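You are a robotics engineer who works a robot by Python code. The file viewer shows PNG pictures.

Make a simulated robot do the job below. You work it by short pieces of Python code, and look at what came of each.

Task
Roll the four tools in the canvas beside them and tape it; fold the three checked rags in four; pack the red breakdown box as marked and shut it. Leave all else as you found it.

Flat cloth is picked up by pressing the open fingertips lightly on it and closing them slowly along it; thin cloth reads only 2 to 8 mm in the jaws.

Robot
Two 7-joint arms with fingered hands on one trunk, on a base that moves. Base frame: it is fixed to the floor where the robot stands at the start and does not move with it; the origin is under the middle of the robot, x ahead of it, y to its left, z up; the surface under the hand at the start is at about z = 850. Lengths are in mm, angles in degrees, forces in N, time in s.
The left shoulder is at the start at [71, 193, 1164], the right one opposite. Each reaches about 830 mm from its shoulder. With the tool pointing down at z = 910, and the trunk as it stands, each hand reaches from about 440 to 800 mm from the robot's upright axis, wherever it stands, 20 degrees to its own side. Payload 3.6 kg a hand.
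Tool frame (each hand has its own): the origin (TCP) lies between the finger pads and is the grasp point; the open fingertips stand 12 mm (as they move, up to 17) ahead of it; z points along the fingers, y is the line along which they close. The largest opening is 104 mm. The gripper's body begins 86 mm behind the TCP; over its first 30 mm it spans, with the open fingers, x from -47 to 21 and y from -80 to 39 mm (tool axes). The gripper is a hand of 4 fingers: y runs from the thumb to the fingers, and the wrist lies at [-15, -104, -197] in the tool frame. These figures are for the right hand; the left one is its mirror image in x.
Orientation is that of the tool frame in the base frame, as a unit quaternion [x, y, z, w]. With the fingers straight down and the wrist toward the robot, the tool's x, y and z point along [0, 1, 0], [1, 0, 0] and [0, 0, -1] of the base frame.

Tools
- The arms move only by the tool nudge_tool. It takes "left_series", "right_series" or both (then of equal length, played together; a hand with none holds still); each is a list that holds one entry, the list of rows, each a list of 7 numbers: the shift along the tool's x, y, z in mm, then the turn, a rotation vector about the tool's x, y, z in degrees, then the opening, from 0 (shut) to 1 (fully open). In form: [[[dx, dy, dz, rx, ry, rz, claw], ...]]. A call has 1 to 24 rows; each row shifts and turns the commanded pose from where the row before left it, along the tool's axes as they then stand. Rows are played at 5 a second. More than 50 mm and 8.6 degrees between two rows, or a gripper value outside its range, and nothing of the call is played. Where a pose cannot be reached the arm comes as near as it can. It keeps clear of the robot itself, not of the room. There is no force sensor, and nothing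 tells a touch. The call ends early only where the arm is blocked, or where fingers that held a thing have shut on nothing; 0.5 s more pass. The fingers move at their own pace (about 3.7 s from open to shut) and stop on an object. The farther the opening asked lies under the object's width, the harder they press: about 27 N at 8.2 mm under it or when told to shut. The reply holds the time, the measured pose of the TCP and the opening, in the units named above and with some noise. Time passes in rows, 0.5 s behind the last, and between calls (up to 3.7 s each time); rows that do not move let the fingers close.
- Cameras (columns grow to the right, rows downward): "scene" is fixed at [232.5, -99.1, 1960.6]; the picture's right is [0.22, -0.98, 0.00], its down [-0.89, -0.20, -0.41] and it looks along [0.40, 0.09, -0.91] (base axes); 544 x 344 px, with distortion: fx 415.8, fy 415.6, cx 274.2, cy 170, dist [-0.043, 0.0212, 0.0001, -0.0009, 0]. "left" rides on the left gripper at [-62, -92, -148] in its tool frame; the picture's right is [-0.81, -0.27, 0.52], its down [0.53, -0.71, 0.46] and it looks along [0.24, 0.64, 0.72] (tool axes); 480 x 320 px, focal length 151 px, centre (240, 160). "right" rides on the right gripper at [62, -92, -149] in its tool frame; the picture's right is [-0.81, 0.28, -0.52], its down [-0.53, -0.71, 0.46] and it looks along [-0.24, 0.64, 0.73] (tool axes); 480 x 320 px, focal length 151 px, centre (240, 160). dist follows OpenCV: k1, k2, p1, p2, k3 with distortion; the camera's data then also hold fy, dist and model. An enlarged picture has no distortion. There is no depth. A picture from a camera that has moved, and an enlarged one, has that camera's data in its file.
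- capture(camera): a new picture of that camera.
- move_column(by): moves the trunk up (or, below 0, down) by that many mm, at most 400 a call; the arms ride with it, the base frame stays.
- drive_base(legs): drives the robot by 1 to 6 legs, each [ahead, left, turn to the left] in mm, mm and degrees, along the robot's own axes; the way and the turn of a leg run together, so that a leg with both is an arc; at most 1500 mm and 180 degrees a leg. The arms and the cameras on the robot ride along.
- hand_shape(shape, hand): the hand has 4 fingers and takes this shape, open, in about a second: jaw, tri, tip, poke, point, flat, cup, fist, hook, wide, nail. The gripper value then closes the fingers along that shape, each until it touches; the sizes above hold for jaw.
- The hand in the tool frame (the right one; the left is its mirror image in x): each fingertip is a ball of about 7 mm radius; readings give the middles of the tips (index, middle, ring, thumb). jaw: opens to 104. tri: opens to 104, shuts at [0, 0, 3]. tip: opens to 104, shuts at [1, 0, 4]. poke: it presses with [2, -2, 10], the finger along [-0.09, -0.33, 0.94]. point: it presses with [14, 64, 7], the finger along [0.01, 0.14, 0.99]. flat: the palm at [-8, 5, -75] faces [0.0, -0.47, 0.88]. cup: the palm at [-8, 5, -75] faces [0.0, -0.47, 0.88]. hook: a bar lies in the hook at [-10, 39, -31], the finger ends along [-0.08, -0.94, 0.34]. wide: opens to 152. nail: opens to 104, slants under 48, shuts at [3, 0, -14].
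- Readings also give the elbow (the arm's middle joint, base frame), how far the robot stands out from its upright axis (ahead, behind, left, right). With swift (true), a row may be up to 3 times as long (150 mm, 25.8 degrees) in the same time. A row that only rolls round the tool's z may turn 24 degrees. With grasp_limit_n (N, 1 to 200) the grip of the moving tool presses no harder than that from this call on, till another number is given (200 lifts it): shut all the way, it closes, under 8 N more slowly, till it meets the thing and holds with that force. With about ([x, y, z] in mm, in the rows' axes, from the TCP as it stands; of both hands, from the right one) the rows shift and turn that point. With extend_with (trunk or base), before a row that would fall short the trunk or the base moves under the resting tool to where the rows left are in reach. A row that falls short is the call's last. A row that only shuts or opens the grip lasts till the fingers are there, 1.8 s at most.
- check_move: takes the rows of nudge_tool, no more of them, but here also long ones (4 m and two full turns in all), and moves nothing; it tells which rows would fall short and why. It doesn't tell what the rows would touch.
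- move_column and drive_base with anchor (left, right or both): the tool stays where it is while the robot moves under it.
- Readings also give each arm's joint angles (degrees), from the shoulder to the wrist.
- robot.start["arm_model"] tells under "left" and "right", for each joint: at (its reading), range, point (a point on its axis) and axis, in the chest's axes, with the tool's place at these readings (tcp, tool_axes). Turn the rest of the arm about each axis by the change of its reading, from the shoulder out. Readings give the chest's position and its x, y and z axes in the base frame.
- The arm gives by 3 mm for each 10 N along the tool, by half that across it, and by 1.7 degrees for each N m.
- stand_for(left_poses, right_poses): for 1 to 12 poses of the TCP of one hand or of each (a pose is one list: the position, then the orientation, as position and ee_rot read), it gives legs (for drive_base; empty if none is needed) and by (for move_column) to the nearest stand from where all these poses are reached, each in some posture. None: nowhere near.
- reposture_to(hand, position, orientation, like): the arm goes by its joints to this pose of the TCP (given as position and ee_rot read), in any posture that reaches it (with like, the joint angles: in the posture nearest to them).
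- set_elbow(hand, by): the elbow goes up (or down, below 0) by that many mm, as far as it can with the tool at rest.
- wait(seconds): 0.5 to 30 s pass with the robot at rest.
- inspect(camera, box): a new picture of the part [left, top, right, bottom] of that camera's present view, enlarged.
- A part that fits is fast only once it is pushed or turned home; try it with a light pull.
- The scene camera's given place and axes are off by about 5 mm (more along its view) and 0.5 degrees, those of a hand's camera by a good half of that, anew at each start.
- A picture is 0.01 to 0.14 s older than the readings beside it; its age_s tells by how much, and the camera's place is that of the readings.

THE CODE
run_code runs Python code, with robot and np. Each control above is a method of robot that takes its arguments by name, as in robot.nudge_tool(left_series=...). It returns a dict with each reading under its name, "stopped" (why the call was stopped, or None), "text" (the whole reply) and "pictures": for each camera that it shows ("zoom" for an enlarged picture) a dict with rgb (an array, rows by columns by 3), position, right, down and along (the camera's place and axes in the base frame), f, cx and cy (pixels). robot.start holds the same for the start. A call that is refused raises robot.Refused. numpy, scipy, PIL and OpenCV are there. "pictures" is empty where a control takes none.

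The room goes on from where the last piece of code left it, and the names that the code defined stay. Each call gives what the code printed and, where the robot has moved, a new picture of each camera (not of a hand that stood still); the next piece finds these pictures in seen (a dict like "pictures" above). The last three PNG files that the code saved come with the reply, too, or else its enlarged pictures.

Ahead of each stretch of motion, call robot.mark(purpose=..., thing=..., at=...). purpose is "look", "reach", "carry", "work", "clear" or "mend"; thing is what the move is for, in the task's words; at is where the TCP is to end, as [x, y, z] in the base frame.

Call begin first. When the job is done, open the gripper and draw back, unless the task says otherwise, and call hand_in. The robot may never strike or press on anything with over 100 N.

Request:
begin()

```text
The code runs in /workdir/runs/start0.
clock: 0.0
left_position: [521.8, 184.6, 1294.0]
left_ee_rot: [0.708, 0.706, 0.0, 0.0]
left_gripper_width: 103.7
left_shape: jaw
left_fingertips: [[-5.7, 58.3, 3.0], [10.9, 58.7, 4.2], [28.2, 60.5, -0.2], [-0.7, -58.8, 2.5]]
left_joint angles: [154.7, 41.7, -79.1, 86.7, -91.2, 100.3, -135.2]
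left_elbow: [271.0, 379.0, 1317.0]
right_position: [341.8, -245.0, 1352.0]
right_ee_rot: [0.708, 0.706, 0.001, 0.001]
right_gripper_width: 103.7
right_shape: jaw
right_fingertips: [[5.5, 57.6, 2.9], [-10.6, 58.9, 4.3], [-29.0, 58.7, 0.5], [0.2, -59.7, 1.6]]
right_joint angles: [39.0, 131.9, 42.6, 101.6, -52.5, 90.0, -143.6]
right_elbow: [52.0, -412.0, 1387.0]
trunk travel left (down, up): [-397.0, 139.0]
robot x, y, heading: [0.5, -0.4, -0.2]
stands out: [600.0, 260.0, 450.0, 490.0]
chest position: [53.6, -0.0, 1173.3]
chest axes: [[0.879, 0.0, -0.4769], [0.0, 1.0, 0.0], [0.4769, 0.0, 0.879]]
at 0 s; pictures: scene, right, left
```

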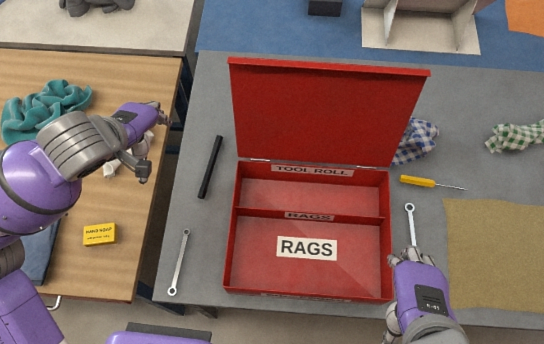

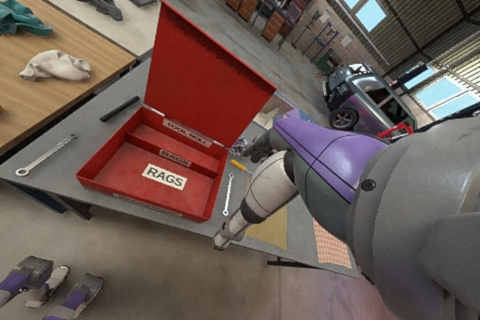

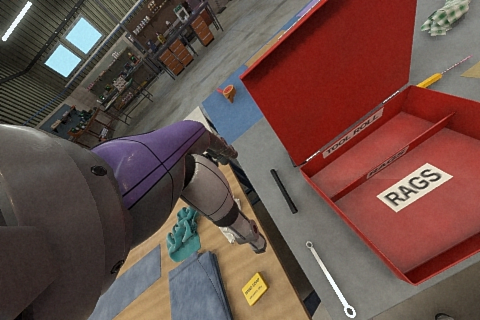

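```python
import json
from PIL import Image
print({k:v for k,v in robot.start.items() if k not in('pictures',)})
for k,p in robot.start['pictures'].items():
    print(k,{a:b for a,b in p.items() if a!='rgb'})
    Image.fromarray(p['rgb']).resize((p['rgb'].shape[1]*3,p['rgb'].shape[0]*3),Image.LANCZOS).save(f's_{k}.png')
```

```text
{'stopped': None, 'text': 'clock: 0.0\nleft_position: [521.8, 184.6, 1294.0]\nleft_ee_rot: [0.708, 0.706, 0.0, 0.0]\nleft_gripper_width: 103.7\nleft_shape: jaw\nleft_fingertips: [[-5.7, 58.3, 3.0], [10.9, 58.7, 4.2], [28.2, 60.5, -0.2], [-0.7, -58.8, 2.5]]\nleft_joint angles: [154.7, 41.7, -79.1, 86.7, -91.2, 100.3, -135.2]\nleft_elbow: [271.0, 379.0, 1317.0]\nright_position: [341.8, -245.0, 1352.0]\nright_ee_rot: [0.708, 0.706, 0.001, 0.001]\nright_gripper_width: 103.7\nright_shape: jaw\nright_fingertips: [[5.5, 57.6, 2.9], [-10.6, 58.9, 4.3], [-29.0, 58.7, 0.5], [0.2, -59.7, 1.6]]\nright_joint angles: [39.0, 131.9, 42.6, 101.6, -52.5, 90.0, -143.6]\nright_elbow: [52.0, -412.0, 1387.0]\ntrunk travel left (down, up): [-397.0, 139.0]\nrobot x, y, heading: [0.5, -0.4, -0.2]\nstands out: [600.0, 260.0, 450.0, 490.0]\nchest position: [53.6, -0.0, 1173.3]\nchest axes: [[0.879, 0.0, -0.4769], [0.0, 1.0, 0.0], [0.4769, 0.0, 0.879]]', 'clock': 0.0, 'left_position': [521.8, 184.6, 1294.0], 'left_ee_rot': [0.708, 0.706, 0.0, 0.0], 'left_gripper_width': 103.7, 'left_shape': 'jaw', 'left_fingertips': [[-5.7, 58.3, 3.0], [10.9, 58.7, 4.2], [28.2, 60.5, -0.2], [-0.7, -58.8, 2.5]], 'left_joint angles': [154.7, 41.7, -79.1, 86.7, -91.2, 100.3, -135.2], 'left_elbow': [271.0, 379.0, 1317.0], 'right_position': [341.8, -245.0, 1352.0], 'right_ee_rot': [0.708, 0.706, 0.001, 0.001], 'right_gripper_width': 103.7, 'right_shape': 'jaw', 'right_fingertips': [[5.5, 57.6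, 2.9], [-10.6, 58.9, 4.3], [-29.0, 58.7, 0.5], [0.2, -59.7, 1.6]], 'right_joint angles': [39.0, 131.9, 42.6, 101.6, -52.5, 90.0, -143.6], 'right_elbow': [52.0, -412.0, 1387.0], 'trunk travel left (down, up)': [-397.0, 139.0], 'robot x, y, heading': [0.5, -0.4, -0.2], 'stands out': [600.0, 260.0, 450.0, 490.0], 'chest position': [53.6, -0.0, 1173.3], 'chest axes': [[0.879, 0.0, -0.4769], [0.0, 1.0, 0.0], [0.4769, 0.0, 0.879]], 'arm_model': {'left': {'at': [154.72, 41.71, -79.1, 86.72, -91.17, 100.31, -135.23], 'range': [[-66.0, 170.0], [-23.0, 147.0], [-147.0, 147.0], [2.0, 144.0], [-164.0, 164.0], [-115.0, 115.0], [-172.0, 172.0]], 'point': [[20.0, 124.6, 0.0], [20.0, 192.6, 0.0], [49.8, 254.9, 63.2], [122.6, 378.8, 230.2], [143.4, 335.5, 314.1], [168.1, 199.6, 452.9], [218.1, 199.6, 430.1]], 'axis': [[0.0, -1.0, 0.0], [-0.9042, 0.0, 0.4271], [-0.3188, -0.6653, -0.675], [0.9416, -0.1411, -0.3057], [-0.1262, 0.6938, -0.7091], [0.2929, 0.709, 0.6416], [-0.9099, 0.0004, 0.4149]], 'slides': [False, False, False, False, False, False, False], 'tcp': [353.9, 184.6, 329.4], 'tool_axes': [[0.0009, 1.0, 0.001], [0.8789, -0.0013, 0.477], [0.477, 0.0005, -0.8789]]}, 'right': {'at': [38.98, 131.86, 42.62, 101.56, -52.49, 90.01, -143.6], 'range': [[-66.0, 170.0], [-23.0, 147.0], [-147.0, 147.0], [2.0, 144.0], [-164.0, 164.0], [-115.0, 115.0], [-172.0, 172.0]], 'point': [[20.0, -124.6, 0.0], [20.0, -192.6, 0.0], [-19.3, -262.3, 48.5], [-103.6, -411.8, 186.8], [-83.3, -375.9, 274.2], [-17.9, -260.0, 417.9], [32.1, -260.0, 395.1]], 'axis': [[0.0, -1.0, 0.0], [-0.7773, 0.0, -0.6291], [-0.4198, -0.7448, 0.5187], [-0.8711, 0.4911, 0.0001], [0.3337, 0.5919, 0.7337], [-0.2447, 0.806, -0.539], [0.9103, -0.0005, -0.414]], 'slides': [False, False, False, False, False, False, False], 'tcp': [168.1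, -245.0, 294.5], 'tool_axes': [[0.0012, 1.0, 0.0015], [0.8784, -0.0018, 0.4779], [0.4779, 0.0007, -0.8784]]}}}
scene {'position': array([ 232.5,  -99.1, 1960.6]), 'right': array([ 0.2214, -0.9752,  0.    ]), 'down': array([-0.8879, -0.2016, -0.4135]), 'along': array([ 0.4033,  0.0916, -0.9105]), 'f': 415.8, 'cx': 274.2, 'cy': 170.0, 'fy': 415.6, 'dist': array([-0.043 ,  0.0212,  0.0001, -0.0009,  0.    ]), 'model': 'radial', 'age_s': 0.111}
right {'position': array([ 250.3, -182.3, 1500.2]), 'right': array([ 0.2734, -0.8109,  0.5173]), 'down': array([-0.7142, -0.5314, -0.4556]), 'along': array([ 0.6442, -0.2449, -0.7245]), 'f': 150.8, 'cx': 240.0, 'cy': 160.0, 'age_s': 0.104}
left {'position': array([ 429.3,  122.4, 1443.1]), 'right': array([-0.2767, -0.81  , -0.517 ]), 'down': array([-0.713 ,  0.5337, -0.4547]), 'along': array([ 0.6443,  0.2428, -0.7252]), 'f': 150.8, 'cx': 240.0, 'cy': 160.0, 'age_s': 0.1}
at 0 s; pictures: s_scene.png, s_right.png, s_left.png
```

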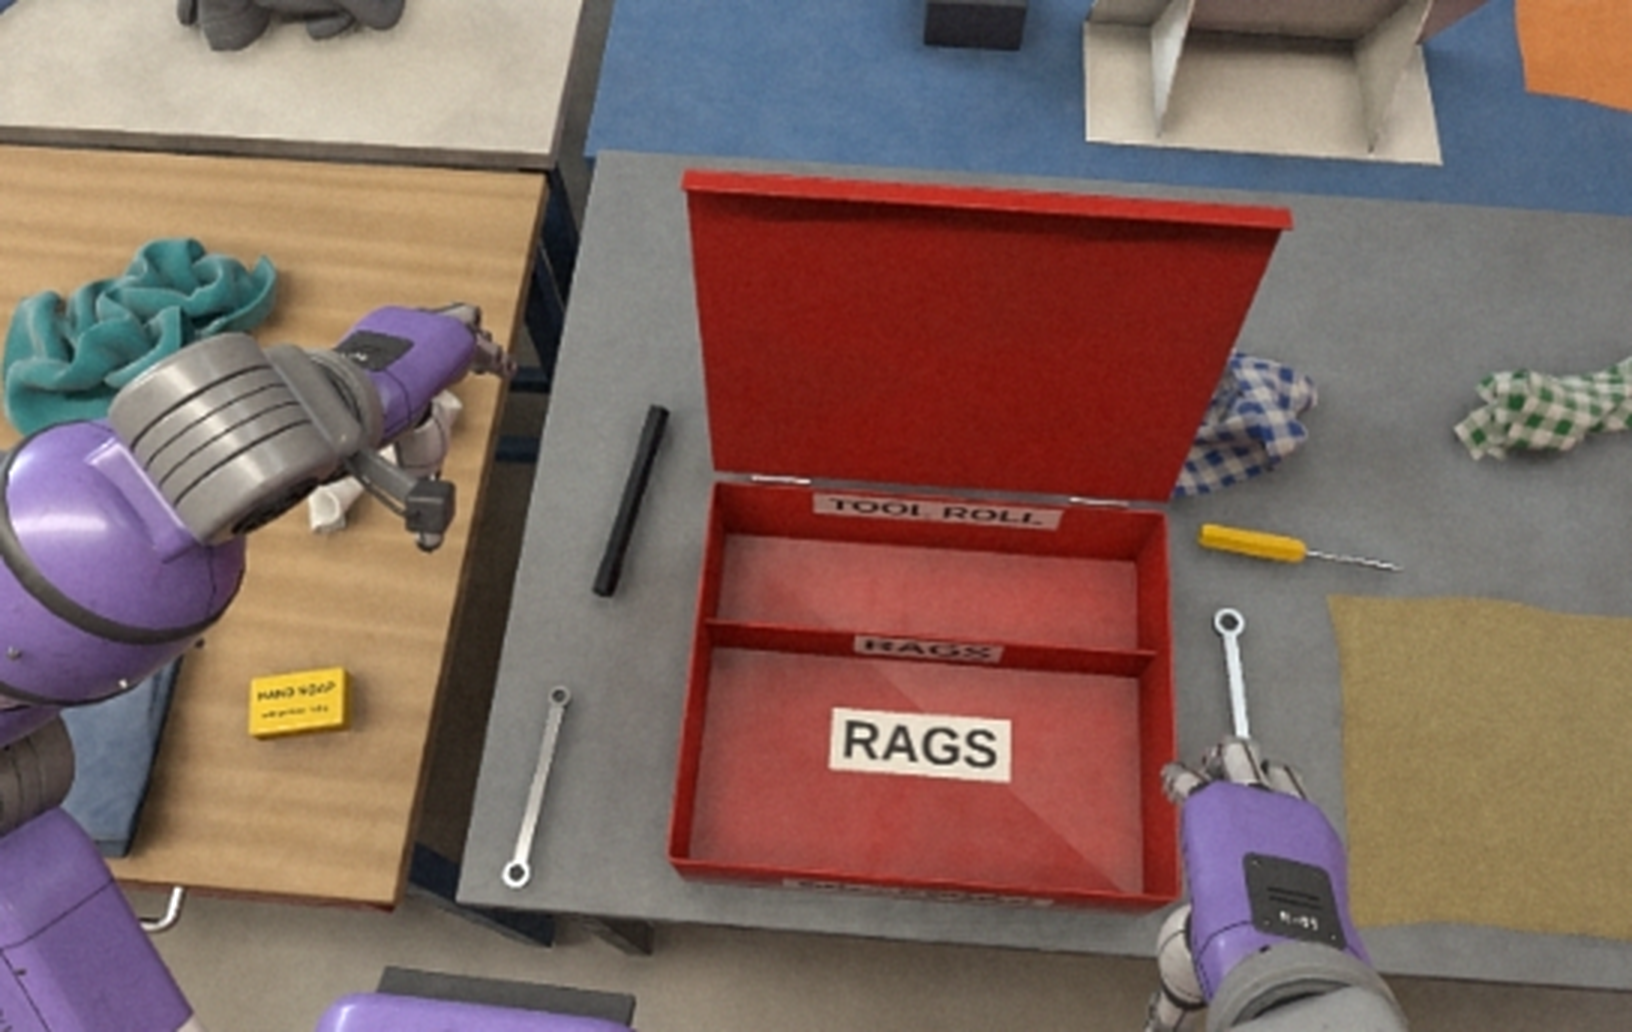

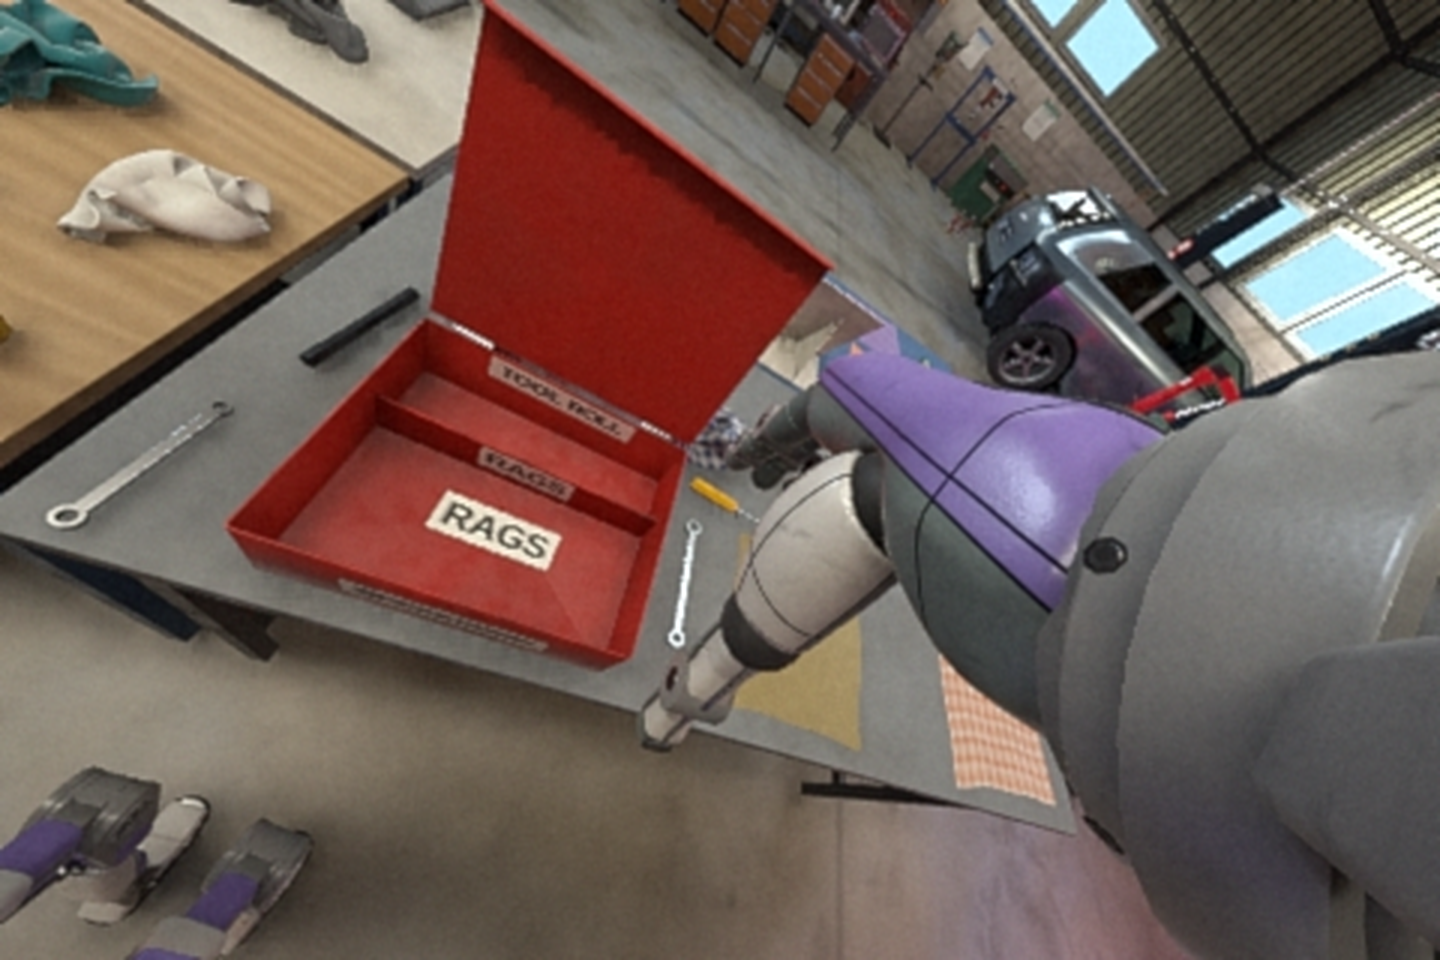

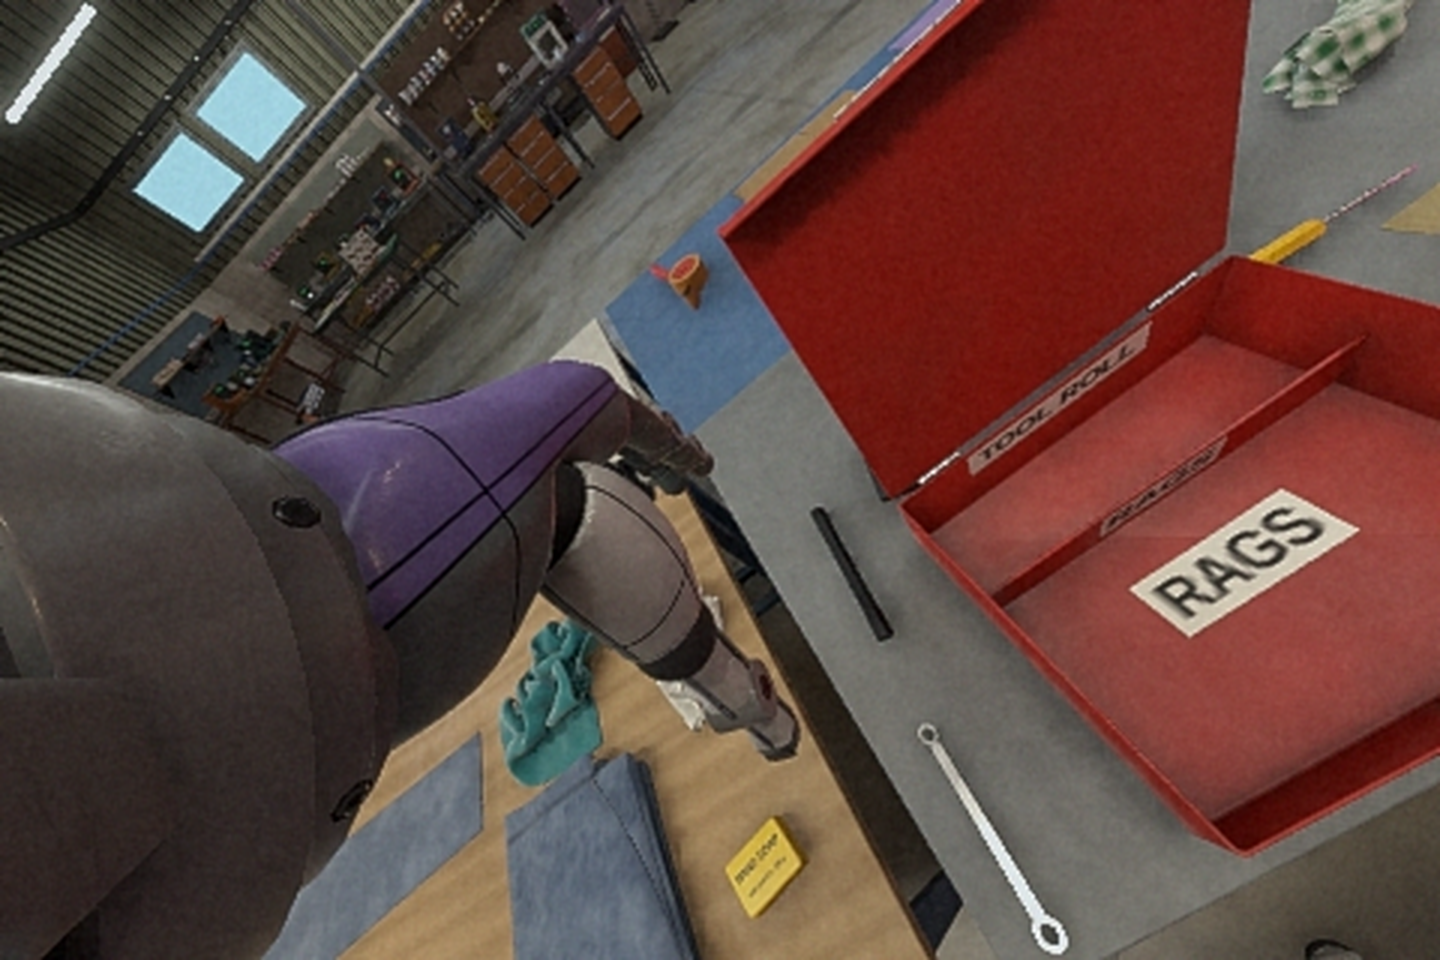

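```python
def zoom(cam,box,name=None):
    r=robot.inspect(camera=cam,box=box)
    p=r['pictures']['zoom']
    if name: Image.fromarray(p['rgb']).save(name)
    return p
p=zoom('right',[220,120,380,300],'z1.png'); print(p['rgb'].shape,{a:b for a,b in p.items() if a!='rgb'})
p=zoom('left',[180,0,340,130],'z2.png')
p=zoom('scene',[370,80,544,330],'z3.png')
```

```text
(320, 480, 3) {'position': array([ 250.3, -182.3, 1500.2]), 'right': array([ 0.2734, -0.8109,  0.5173]), 'down': array([-0.7142, -0.5314, -0.4556]), 'along': array([ 0.6442, -0.2449, -0.7245]), 'f': 268.1, 'cx': 133.3, 'cy': 71.1, 'age_s': 0.104}
at 0 s; pictures: z1.png, z2.png, z3.png
```

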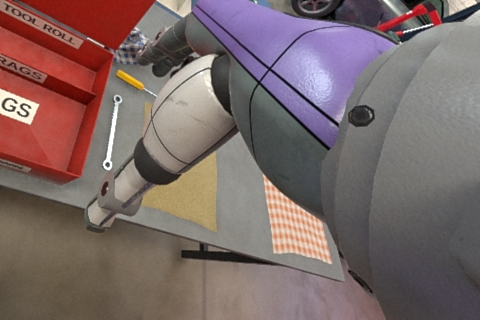

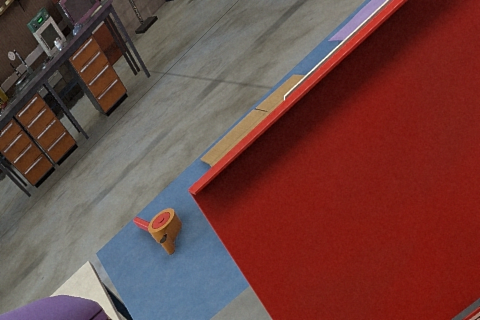

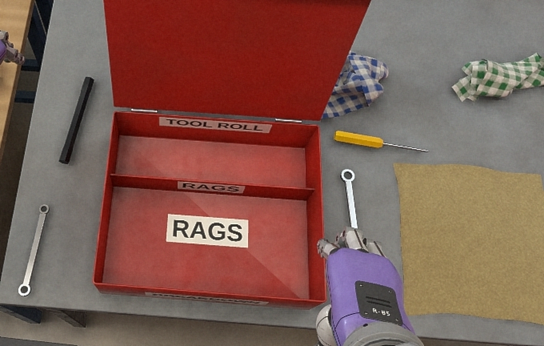

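```python
import cv2
from scipy.spatial.transform import Rotation as Rot
np.set_printoptions(precision=1,suppress=True,linewidth=160)
def ray(p,u,v):
    f=p['f']; fy=p.get('fy',f)
    x=(u-p['cx'])/f; y=(v-p['cy'])/fy
    if p.get('dist') is not None:
        q=cv2.undistortPoints(np.array([[[u,v]]],float),np.array([[f,0,p['cx']],[0,fy,p['cy']],[0,0,1]]),np.array(p['dist']))
        x,y=q[0,0]
    d=x*np.array(p['right'])+y*np.array(p['down'])+np.array(p['along'])
    return d/np.linalg.norm(d)
def hit(p,u,v,z=850):
    d=ray(p,u,v); o=np.array(p['position'],float)
    return o+d*(z-o[2])/d[2]
def proj(p,P):
    P=np.asarray(P,float)-np.array(p['position'],float)
    X=P@np.array(p['right']);Y=P@np.array(p['down']);Z=P@np.array(p['along'])
    Z=np.where(Z<1,np.nan,Z)
    x=X/Z;y=Y/Z
    if p.get('dist') is not None:
        k1,k2,p1,p2,k3=p['dist']; r2=x*x+y*y
        s=1+k1*r2+k2*r2*r2+k3*r2**3
        x,y=x*s+2*p1*x*y+p2*(r2+2*x*x), y*s+p1*(r2+2*y*y)+2*p2*x*y
    return np.stack([x*p['f']+p['cx'],y*p.get('fy',p['f'])+p['cy']],-1)
def tri(obs):
    A=np.zeros((3,3));b=np.zeros(3)
    for p,u,v in obs:
        d=ray(p,u,v);M=np.eye(3)-np.outer(d,d);A+=M;b+=M@np.array(p['position'],float)
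    X=np.linalg.solve(A,b)
    return X,[float(np.linalg.norm(np.cross(X-np.array(p['position']),ray(p,u,v)))) for p,u,v in obs]
def ortho(p,xr,yr,z=850,s=1.0,name=None,grid=50):
    # picture: up = +x, left = +y
    xs=np.arange(xr[1],xr[0],-1/s); ys=np.arange(yr[1],yr[0],-1/s)
    Y,X=np.meshgrid(ys,xs)
    uv=proj(p,np.stack([X,Y,np.full_like(X,z)],-1))
    uv=np.nan_to_num(uv,nan=-100).astype(np.float32)
    im=cv2.remap(p['rgb'],uv[...,0],uv[...,1],cv2.INTER_CUBIC)
    if grid:
        ov=im.copy()
        for x in range(int(np.ceil(xr[0]/grid))*grid,int(xr[1])+1,grid):
            r=int(round((xr[1]-x)*s)); cv2.line(ov,(0,r),(im.shape[1],r),(0,255,255),1)
        for y in range(int(np.ceil(yr[0]/grid))*grid,int(yr[1])+1,grid):
            c=int(round((yr[1]-y)*s)); cv2.line(ov,(c,0),(c,im.shape[0]),(0,255,255),1)
        im=cv2.addWeighted(ov,0.3,im,0.7,0)
        for x in range(int(np.ceil(xr[0]/grid))*grid,int(xr[1])+1,grid):
            r=int(round((xr[1]-x)*s)); cv2.putText(im,str(x),(2,r-2),0,0.4,(255,255,0),1)
        for y in range(int(np.ceil(yr[0]/grid))*grid,int(yr[1])+1,grid):
            c=int(round((yr[1]-y)*s)); cv2.putText(im,str(y),(c+2,12),0,0.4,(255,255,0),1)
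    if name: Image.fromarray(im).save(name)
    return im
S0=robot.start['pictures']
ortho(S0['scene'],(200,1500),(-1000,900),s=0.8,name='o1.png',grid=100)
ortho(S0['right'],(0,1500),(-1600,500),s=0.7,name='o2.png',grid=100)
ortho(S0['left'],(200,2000),(-900,1200),s=0.6,name='o3.png',grid=100)
```

```text
at 0 s; pictures: o1.png, o2.png, o3.png
```

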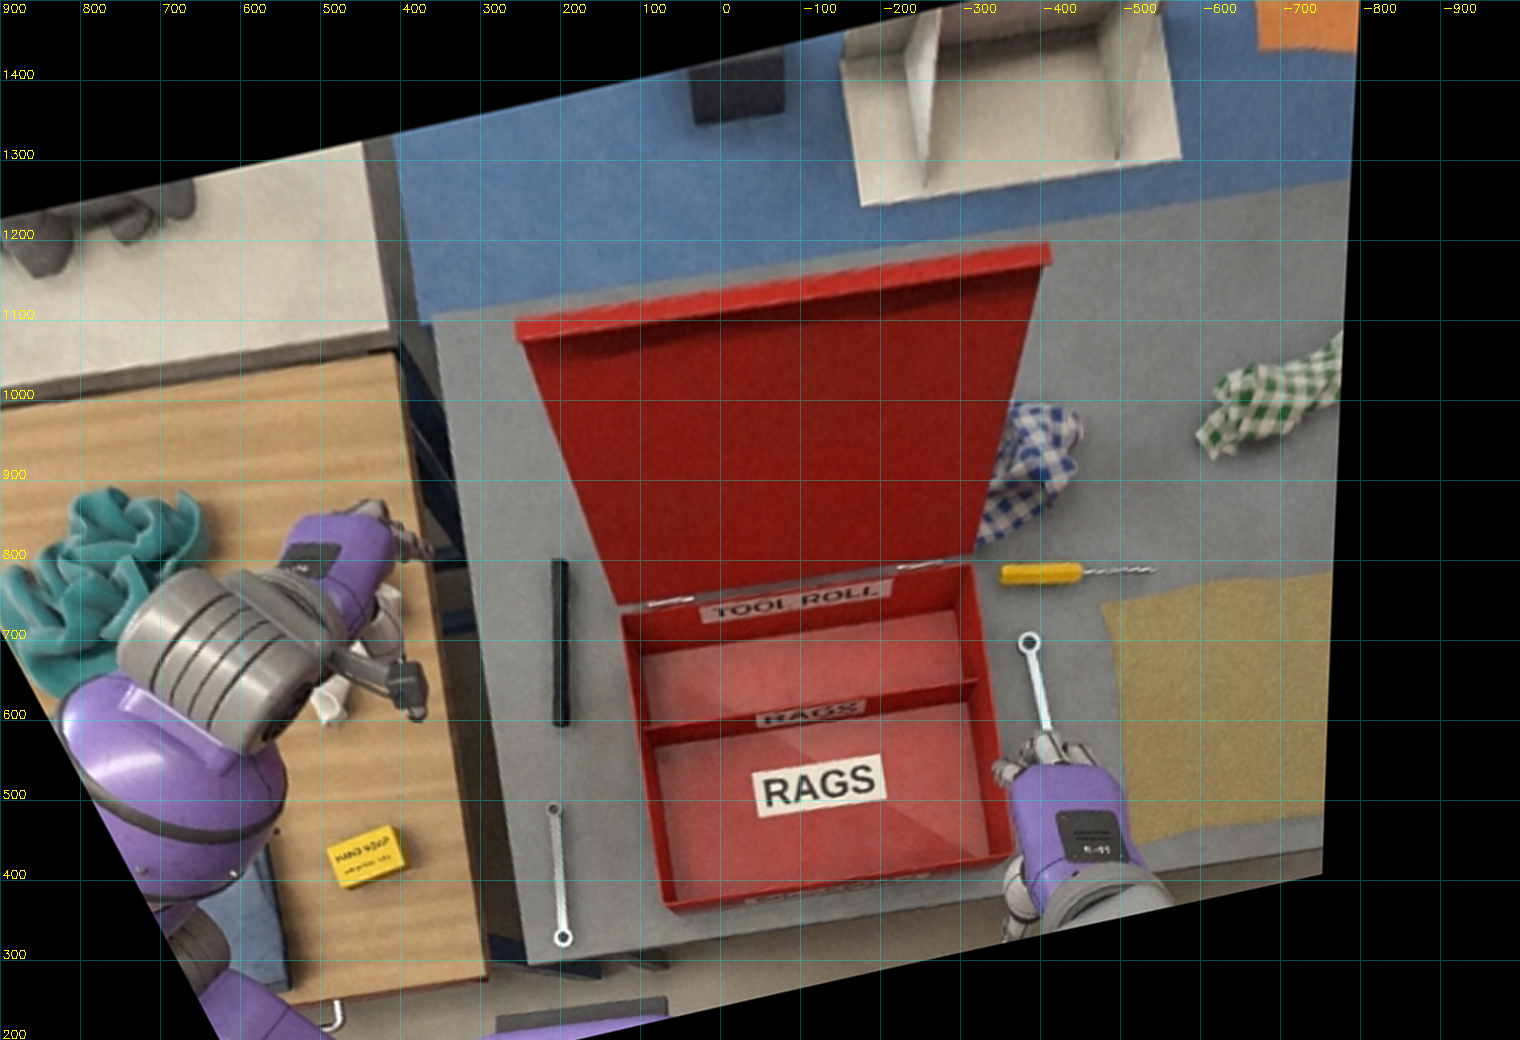

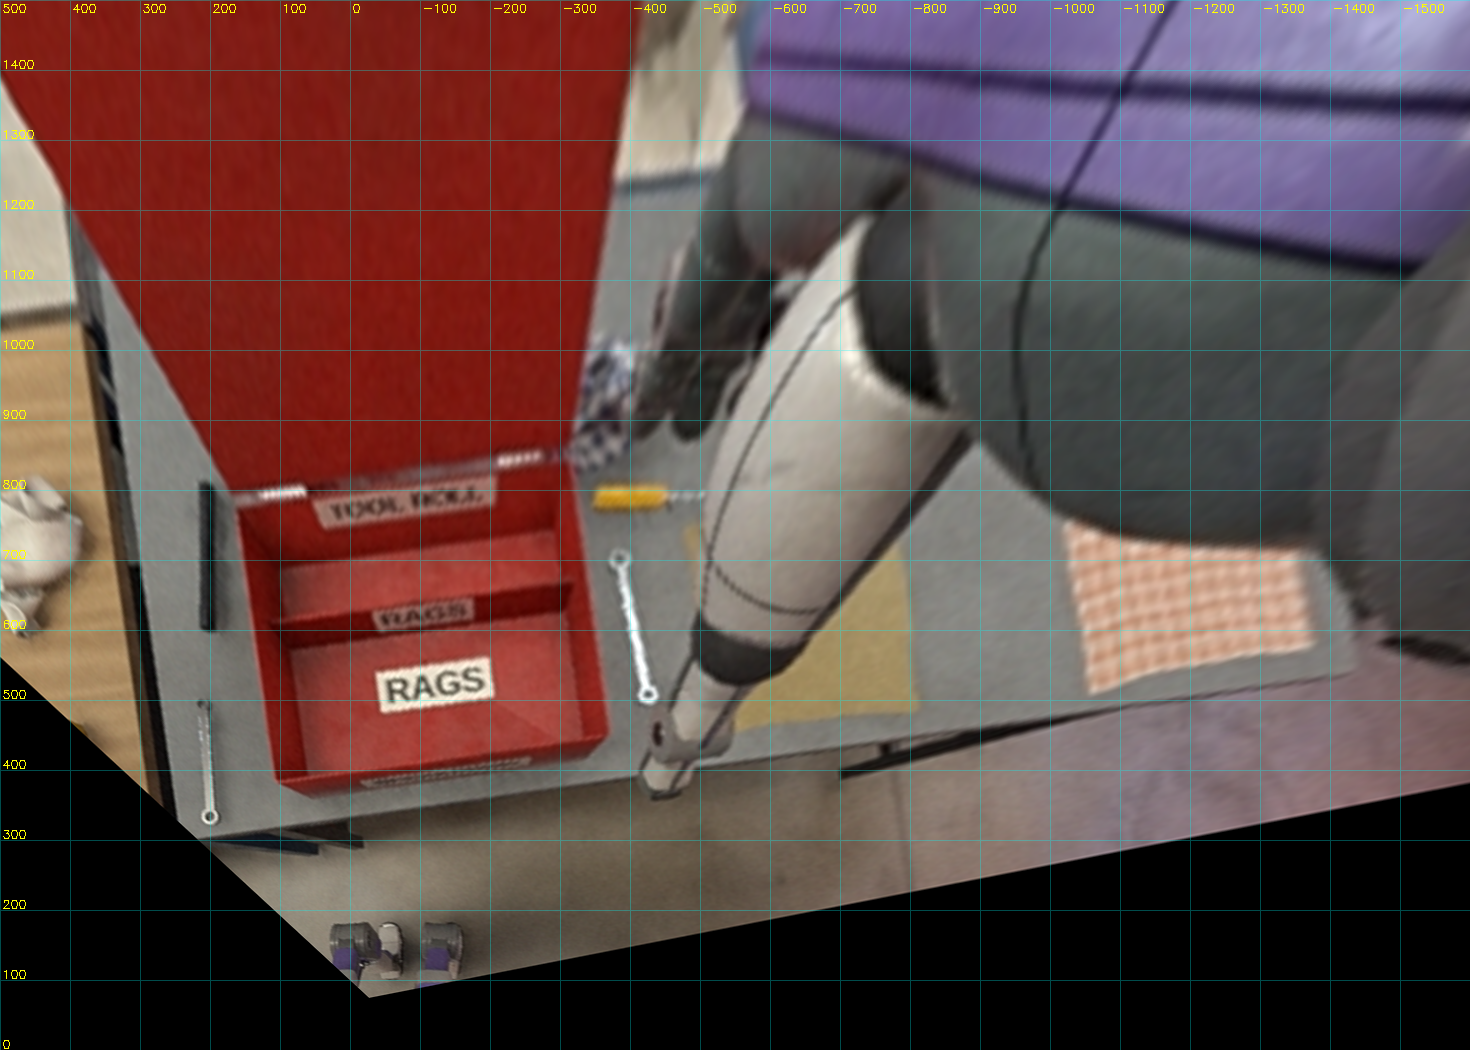

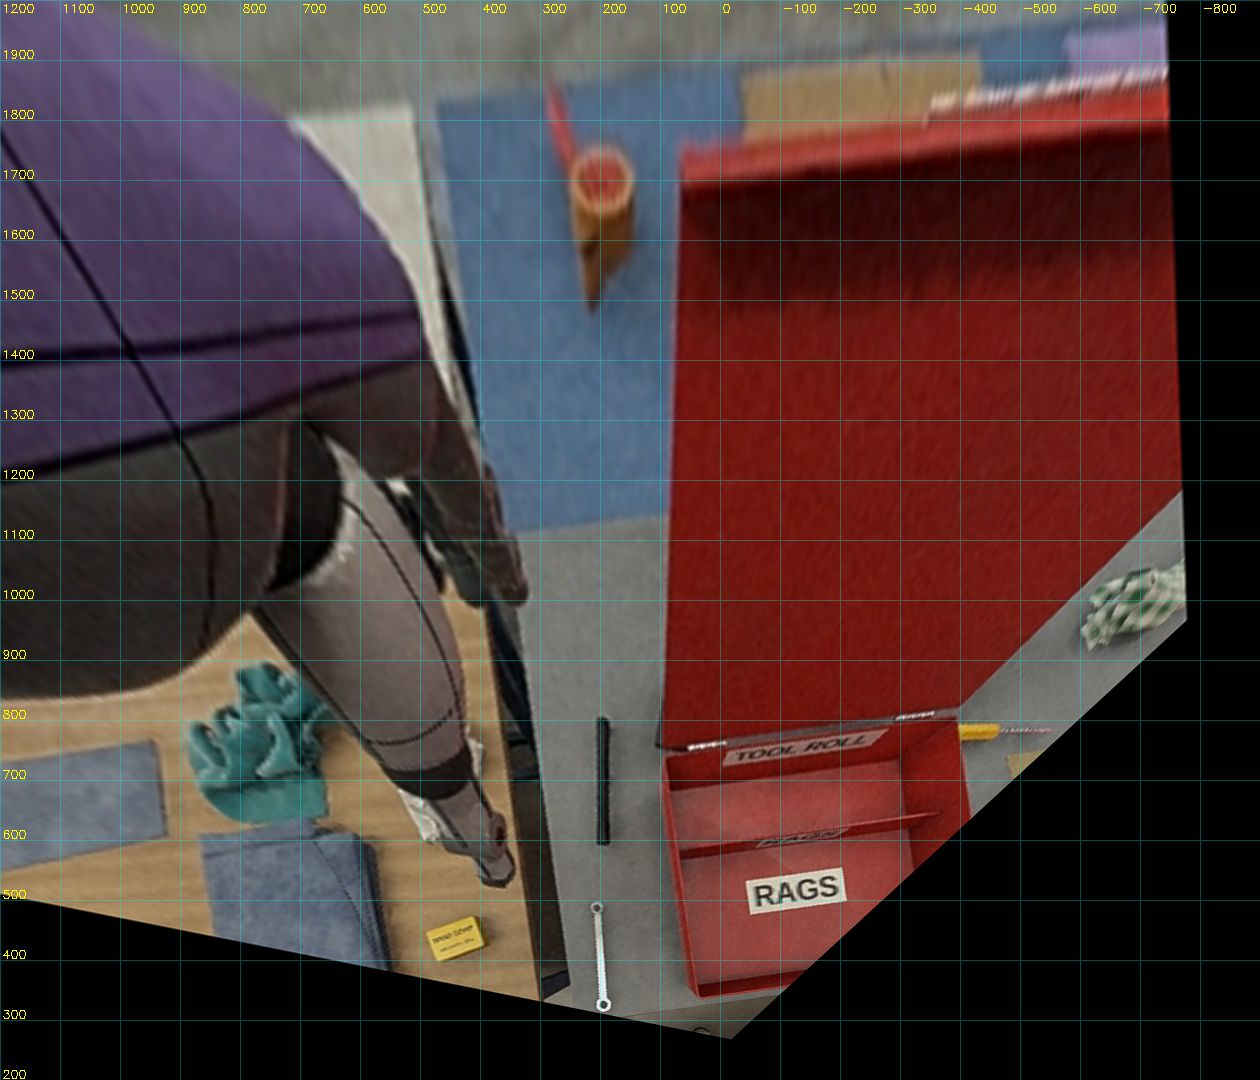

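```python
p=zoom('right',[90,170,210,235],'z1.png')
p=zoom('right',[290,200,380,290],'z2.png')
p=zoom('left',[200,70,280,120],'z3.png')
```

```text
at 0 s; pictures: z1.png, z2.png, z3.png
```

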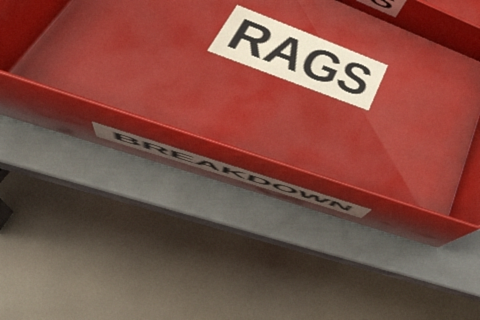

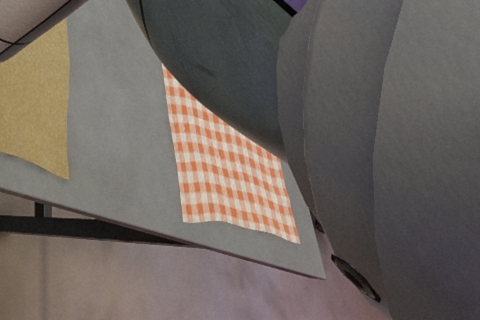

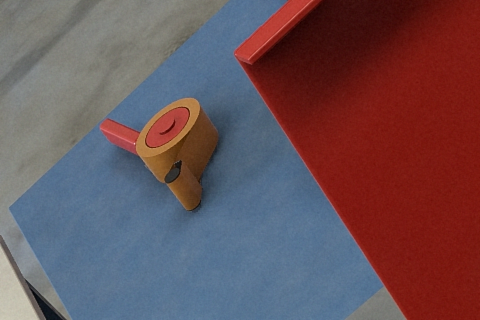

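```python
Za=zoom('scene',[150,125,270,205],'z1.png')
Zb=zoom('scene',[130,220,260,305],'z2.png')
Zc=zoom('scene',[360,110,544,260],'z3.png')
```

```text
at 0 s; pictures: z1.png, z2.png, z3.png
```

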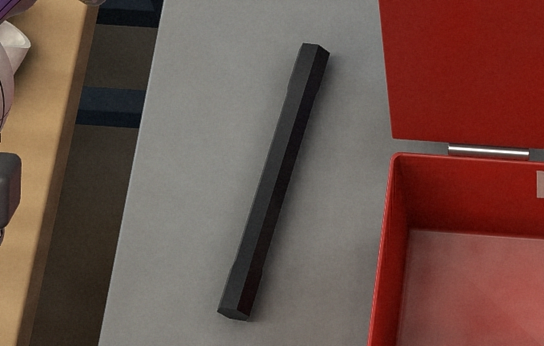

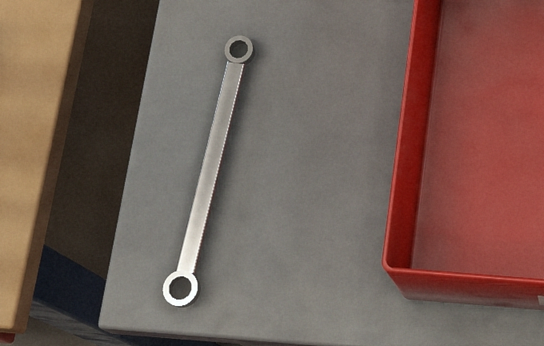

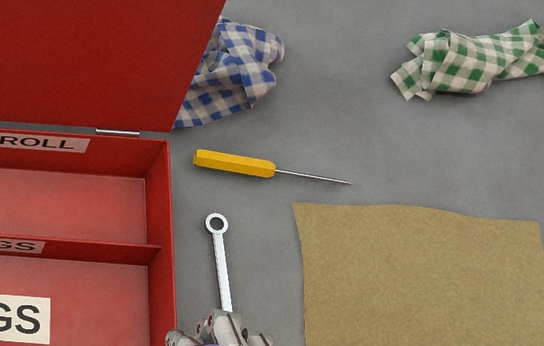

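```python
def mosaic(cam,box,k=3,name=None):
    # stitched, undistorted enlarged picture of box at about k times
    W,H=(544,344) if cam=='scene' else (480,320)
    l,t,r,b=box
    tw,th=W/k,H/k
    nx=int(np.ceil((r-l)/(tw*0.9)));ny=int(np.ceil((b-t)/(th*0.9)))
    tiles=[]
    for j in range(ny):
        for i in range(nx):
            cx=l+(r-l)*(i+.5)/nx; cy=t+(b-t)*(j+.5)/ny
            x0=int(np.clip(cx-tw/2,0,W-tw)); y0=int(np.clip(cy-th/2,0,H-th))
            tiles.append(zoom(cam,[x0,y0,int(x0+tw),int(y0+th)]))
    f0,cx0,cy0=(415.8,274.2,170) if cam=='scene' else (150.8,240,160)
    out=dict(tiles[0]); out.update(f=f0*k,cx=(cx0-l)*k,cy=(cy0-t)*k); out.pop('fy',None); out.pop('dist',None)
    U,V=np.meshgrid(np.arange(int((r-l)*k)),np.arange(int((b-t)*k)))
    x=(U-out['cx'])/out['f'];y=(V-out['cy'])/out['f']
    D=x[...,None]*np.array(out['right'])+y[...,None]*np.array(out['down'])+np.array(out['along'])
    acc=np.zeros(U.shape+(3,));ws=np.zeros(U.shape)
    for p in tiles:
        uv=np.nan_to_num(proj(p,np.array(p['position'])+D*1000),nan=-100).astype(np.float32)
        h,w=p['rgb'].shape[:2]
        wt=np.clip(np.minimum(np.minimum(uv[...,0]+.5,w-.5-uv[...,0]),np.minimum(uv[...,1]+.5,h-.5-uv[...,1])),0,None)**3
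        acc+=cv2.remap(p['rgb'],uv[...,0],uv[...,1],cv2.INTER_LINEAR,borderMode=cv2.BORDER_REPLICATE)*wt[...,None];ws+=wt
    out['rgb']=(acc/np.maximum(ws,1e-9)[...,None]).astype(np.uint8)
    if name: Image.fromarray(out['rgb']).save(name)
    return out
import time;t0=time.time()
MS=mosaic('scene',[130,40,544,330],3,'m1.png')
MR=mosaic('right',[0,0,300,240],4,'m2.png')
ML=mosaic('left',[220,0,480,320],3,'m3.png')
print(time.time()-t0)
```

```text
19.99752950668335
at 0 s; pictures: m1.png, m2.png, m3.png
```

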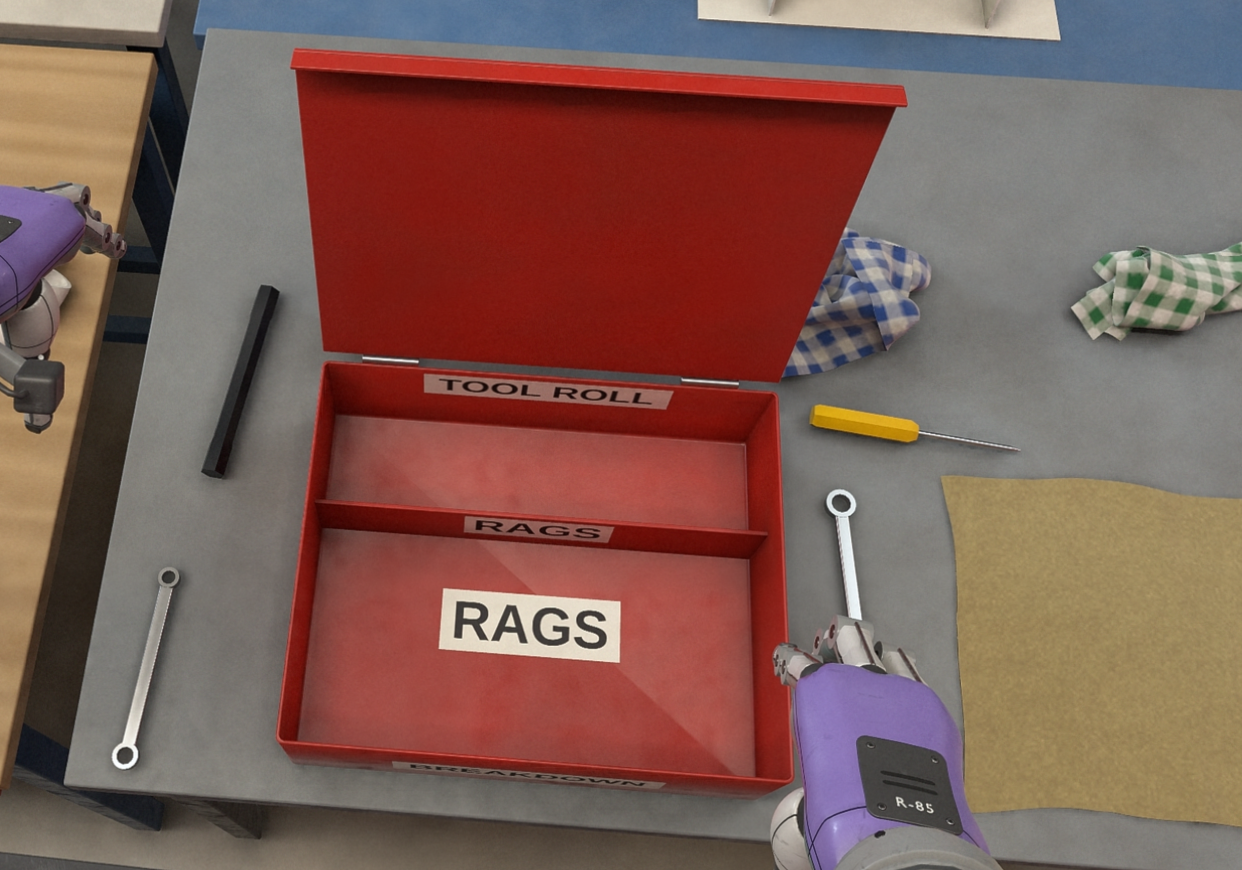

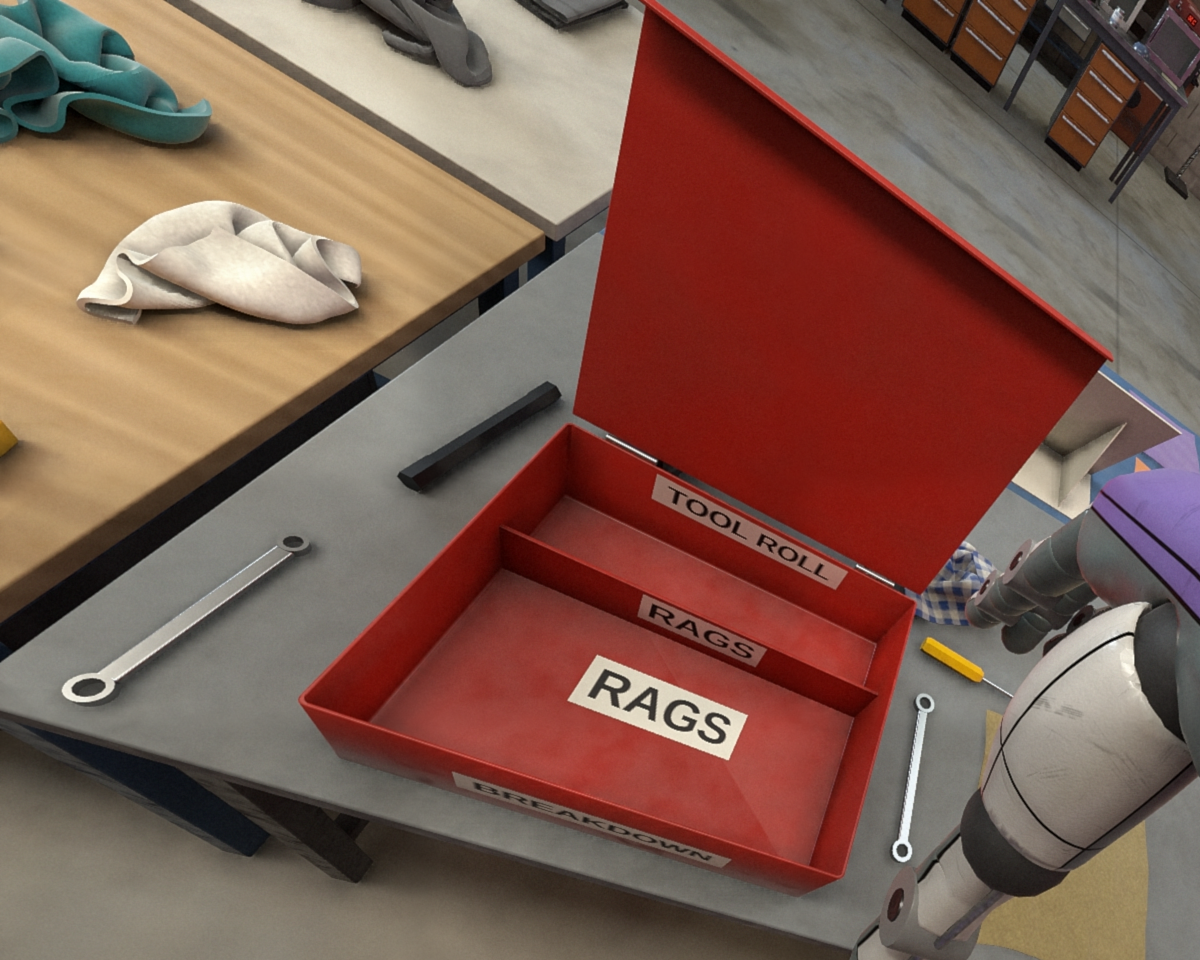

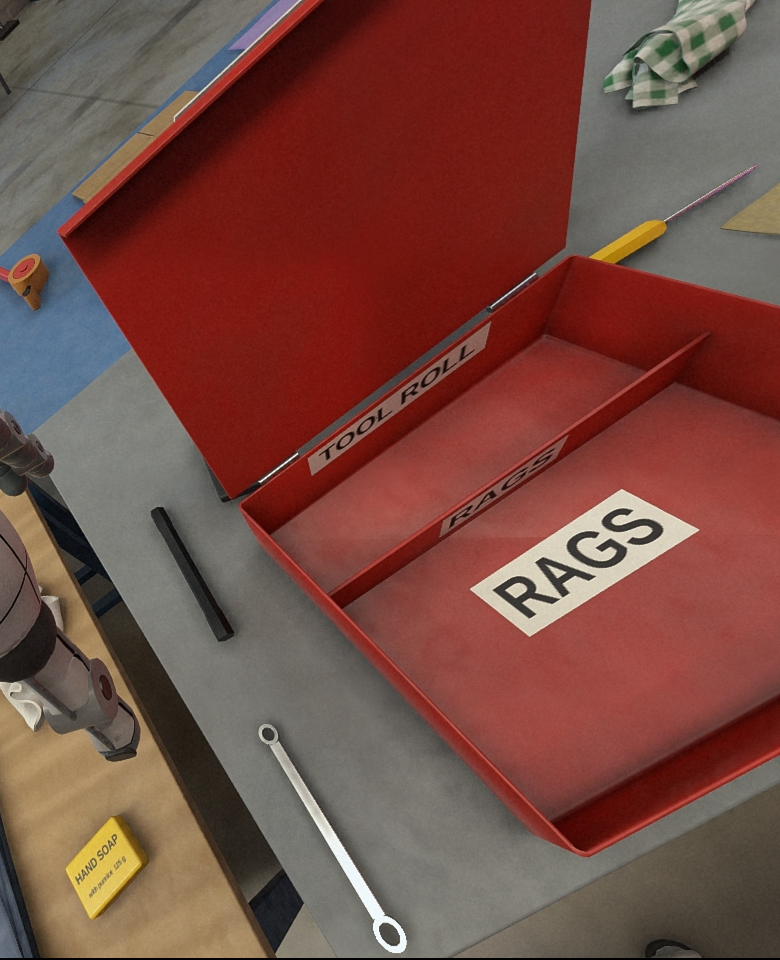

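```python
pts={
'lidTL':[(MS,291,67),(MR,642,1),(ML,60,233)],
'lidTR':[(MS,907,106),(MR,1110,359)],
'rimBL':[(MS,325,362),(MR,569,423),(ML,240,505)],
'rimBR':[(MS,778,393),(MR,916,601),(ML,573,256)],
'rimFL':[(MS,277,741),(MR,299,700),(ML,584,856)],
'rimFR':[(MS,793,783),(MR,843,878)],
'divL':[(MS,317,501),(MR,501,526)],
'divR':[(MS,766,534),(MR,877,694),(ML,709,333)],
'labTL':[(MS,443,589),(MR,597,656),(ML,471,589)],
'labTR':[(MS,621,602),(MR,747,715),(ML,625,489)],
'labBR':[(MS,619,662),(MR,729,759),(ML,699,530)],
'labBL':[(MS,439,648),(MR,568,701),(ML,530,636)],
'sp1a':[(MS,169,577),(MR,293,543),(ML,268,733)],
'sp1b':[(MS,125,755),(MR,88,687),(ML,390,933)],
'sp2a':[(MS,841,503),(MR,925,703)],
'hexA':[(MS,269,287),(MR,553,386),(ML,158,509)],
'hexB':[(MS,212,472),(MR,405,477),(ML,226,638)],
'sdtip':[(MS,1019,450),(ML,757,167)],
'canvTL':[(MS,941,476),(MR,986,710),(ML,722,229)],
'hingeL':[(MS,363,357),(MR,606,437),(ML,260,483)],
'hingeR':[(MS,738,384),(MR,894,584),(ML,536,276)],
}
for k,v in pts.items():
    X,e=tri(v);print(k,X,np.array(e))
p=zoom('left',[260,135,320,180],'z1.png')
p=zoom('right',[140,100,200,140],'z2.png')
```

```text
lidTL [ 733.5  107.7 1301.8] [2.9 2.9 0.9]
lidTR [ 788.1 -285.9 1302.9] [1.2 1.2]
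rimBL [676.   97.6 970.7] [1.3 2.1 2. ]
rimBR [ 734.5 -292.7  966.9] [2.3 2.8 4.7]
rimFL [355.7  51.8 971.8] [2.  2.8 1.2]
rimFR [ 408.8 -336.   984.5] [1.1 1.1]
divL [563.   78.  933.3] [1.3 1.3]
divR [ 619.  -305.6  928.6] [1.2 1.7 2.9]
labTL [529.7 -41.5 860.1] [0.3 2.1 1.8]
labTR [ 551.8 -198.6  862.2] [1.4 2.  3. ]
labBR [ 499.7 -206.3  859.1] [0.7 2.9 3.1]
labBL [476.7 -49.3 859.4] [0.2 2.  2. ]
sp1a [486.2 202.4 863.1] [1.5 2.1 0.7]
sp1b [329.1 191.  865.6] [2.2 2.6 0.7]
sp2a [ 690.4 -383.8  862.7] [0.1 0.1]
hexA [783.9 189.7 878.7] [2.8 2.6 3.2]
hexB [585.7 190.5 878.8] [0.4 2.5 2.3]
sdtip [ 778.6 -545.1  858.1] [4. 4.]
canvTL [ 739.6 -475.2  852.5] [2.9 1.9 4.7]
hingeL [688.   66.9 969.5] [1.2 1.5 2.3]
hingeR [ 734.1 -258.1  970.5] [1.4 3.1 4.5]
at 0 s; pictures: z1.png, z2.png
```

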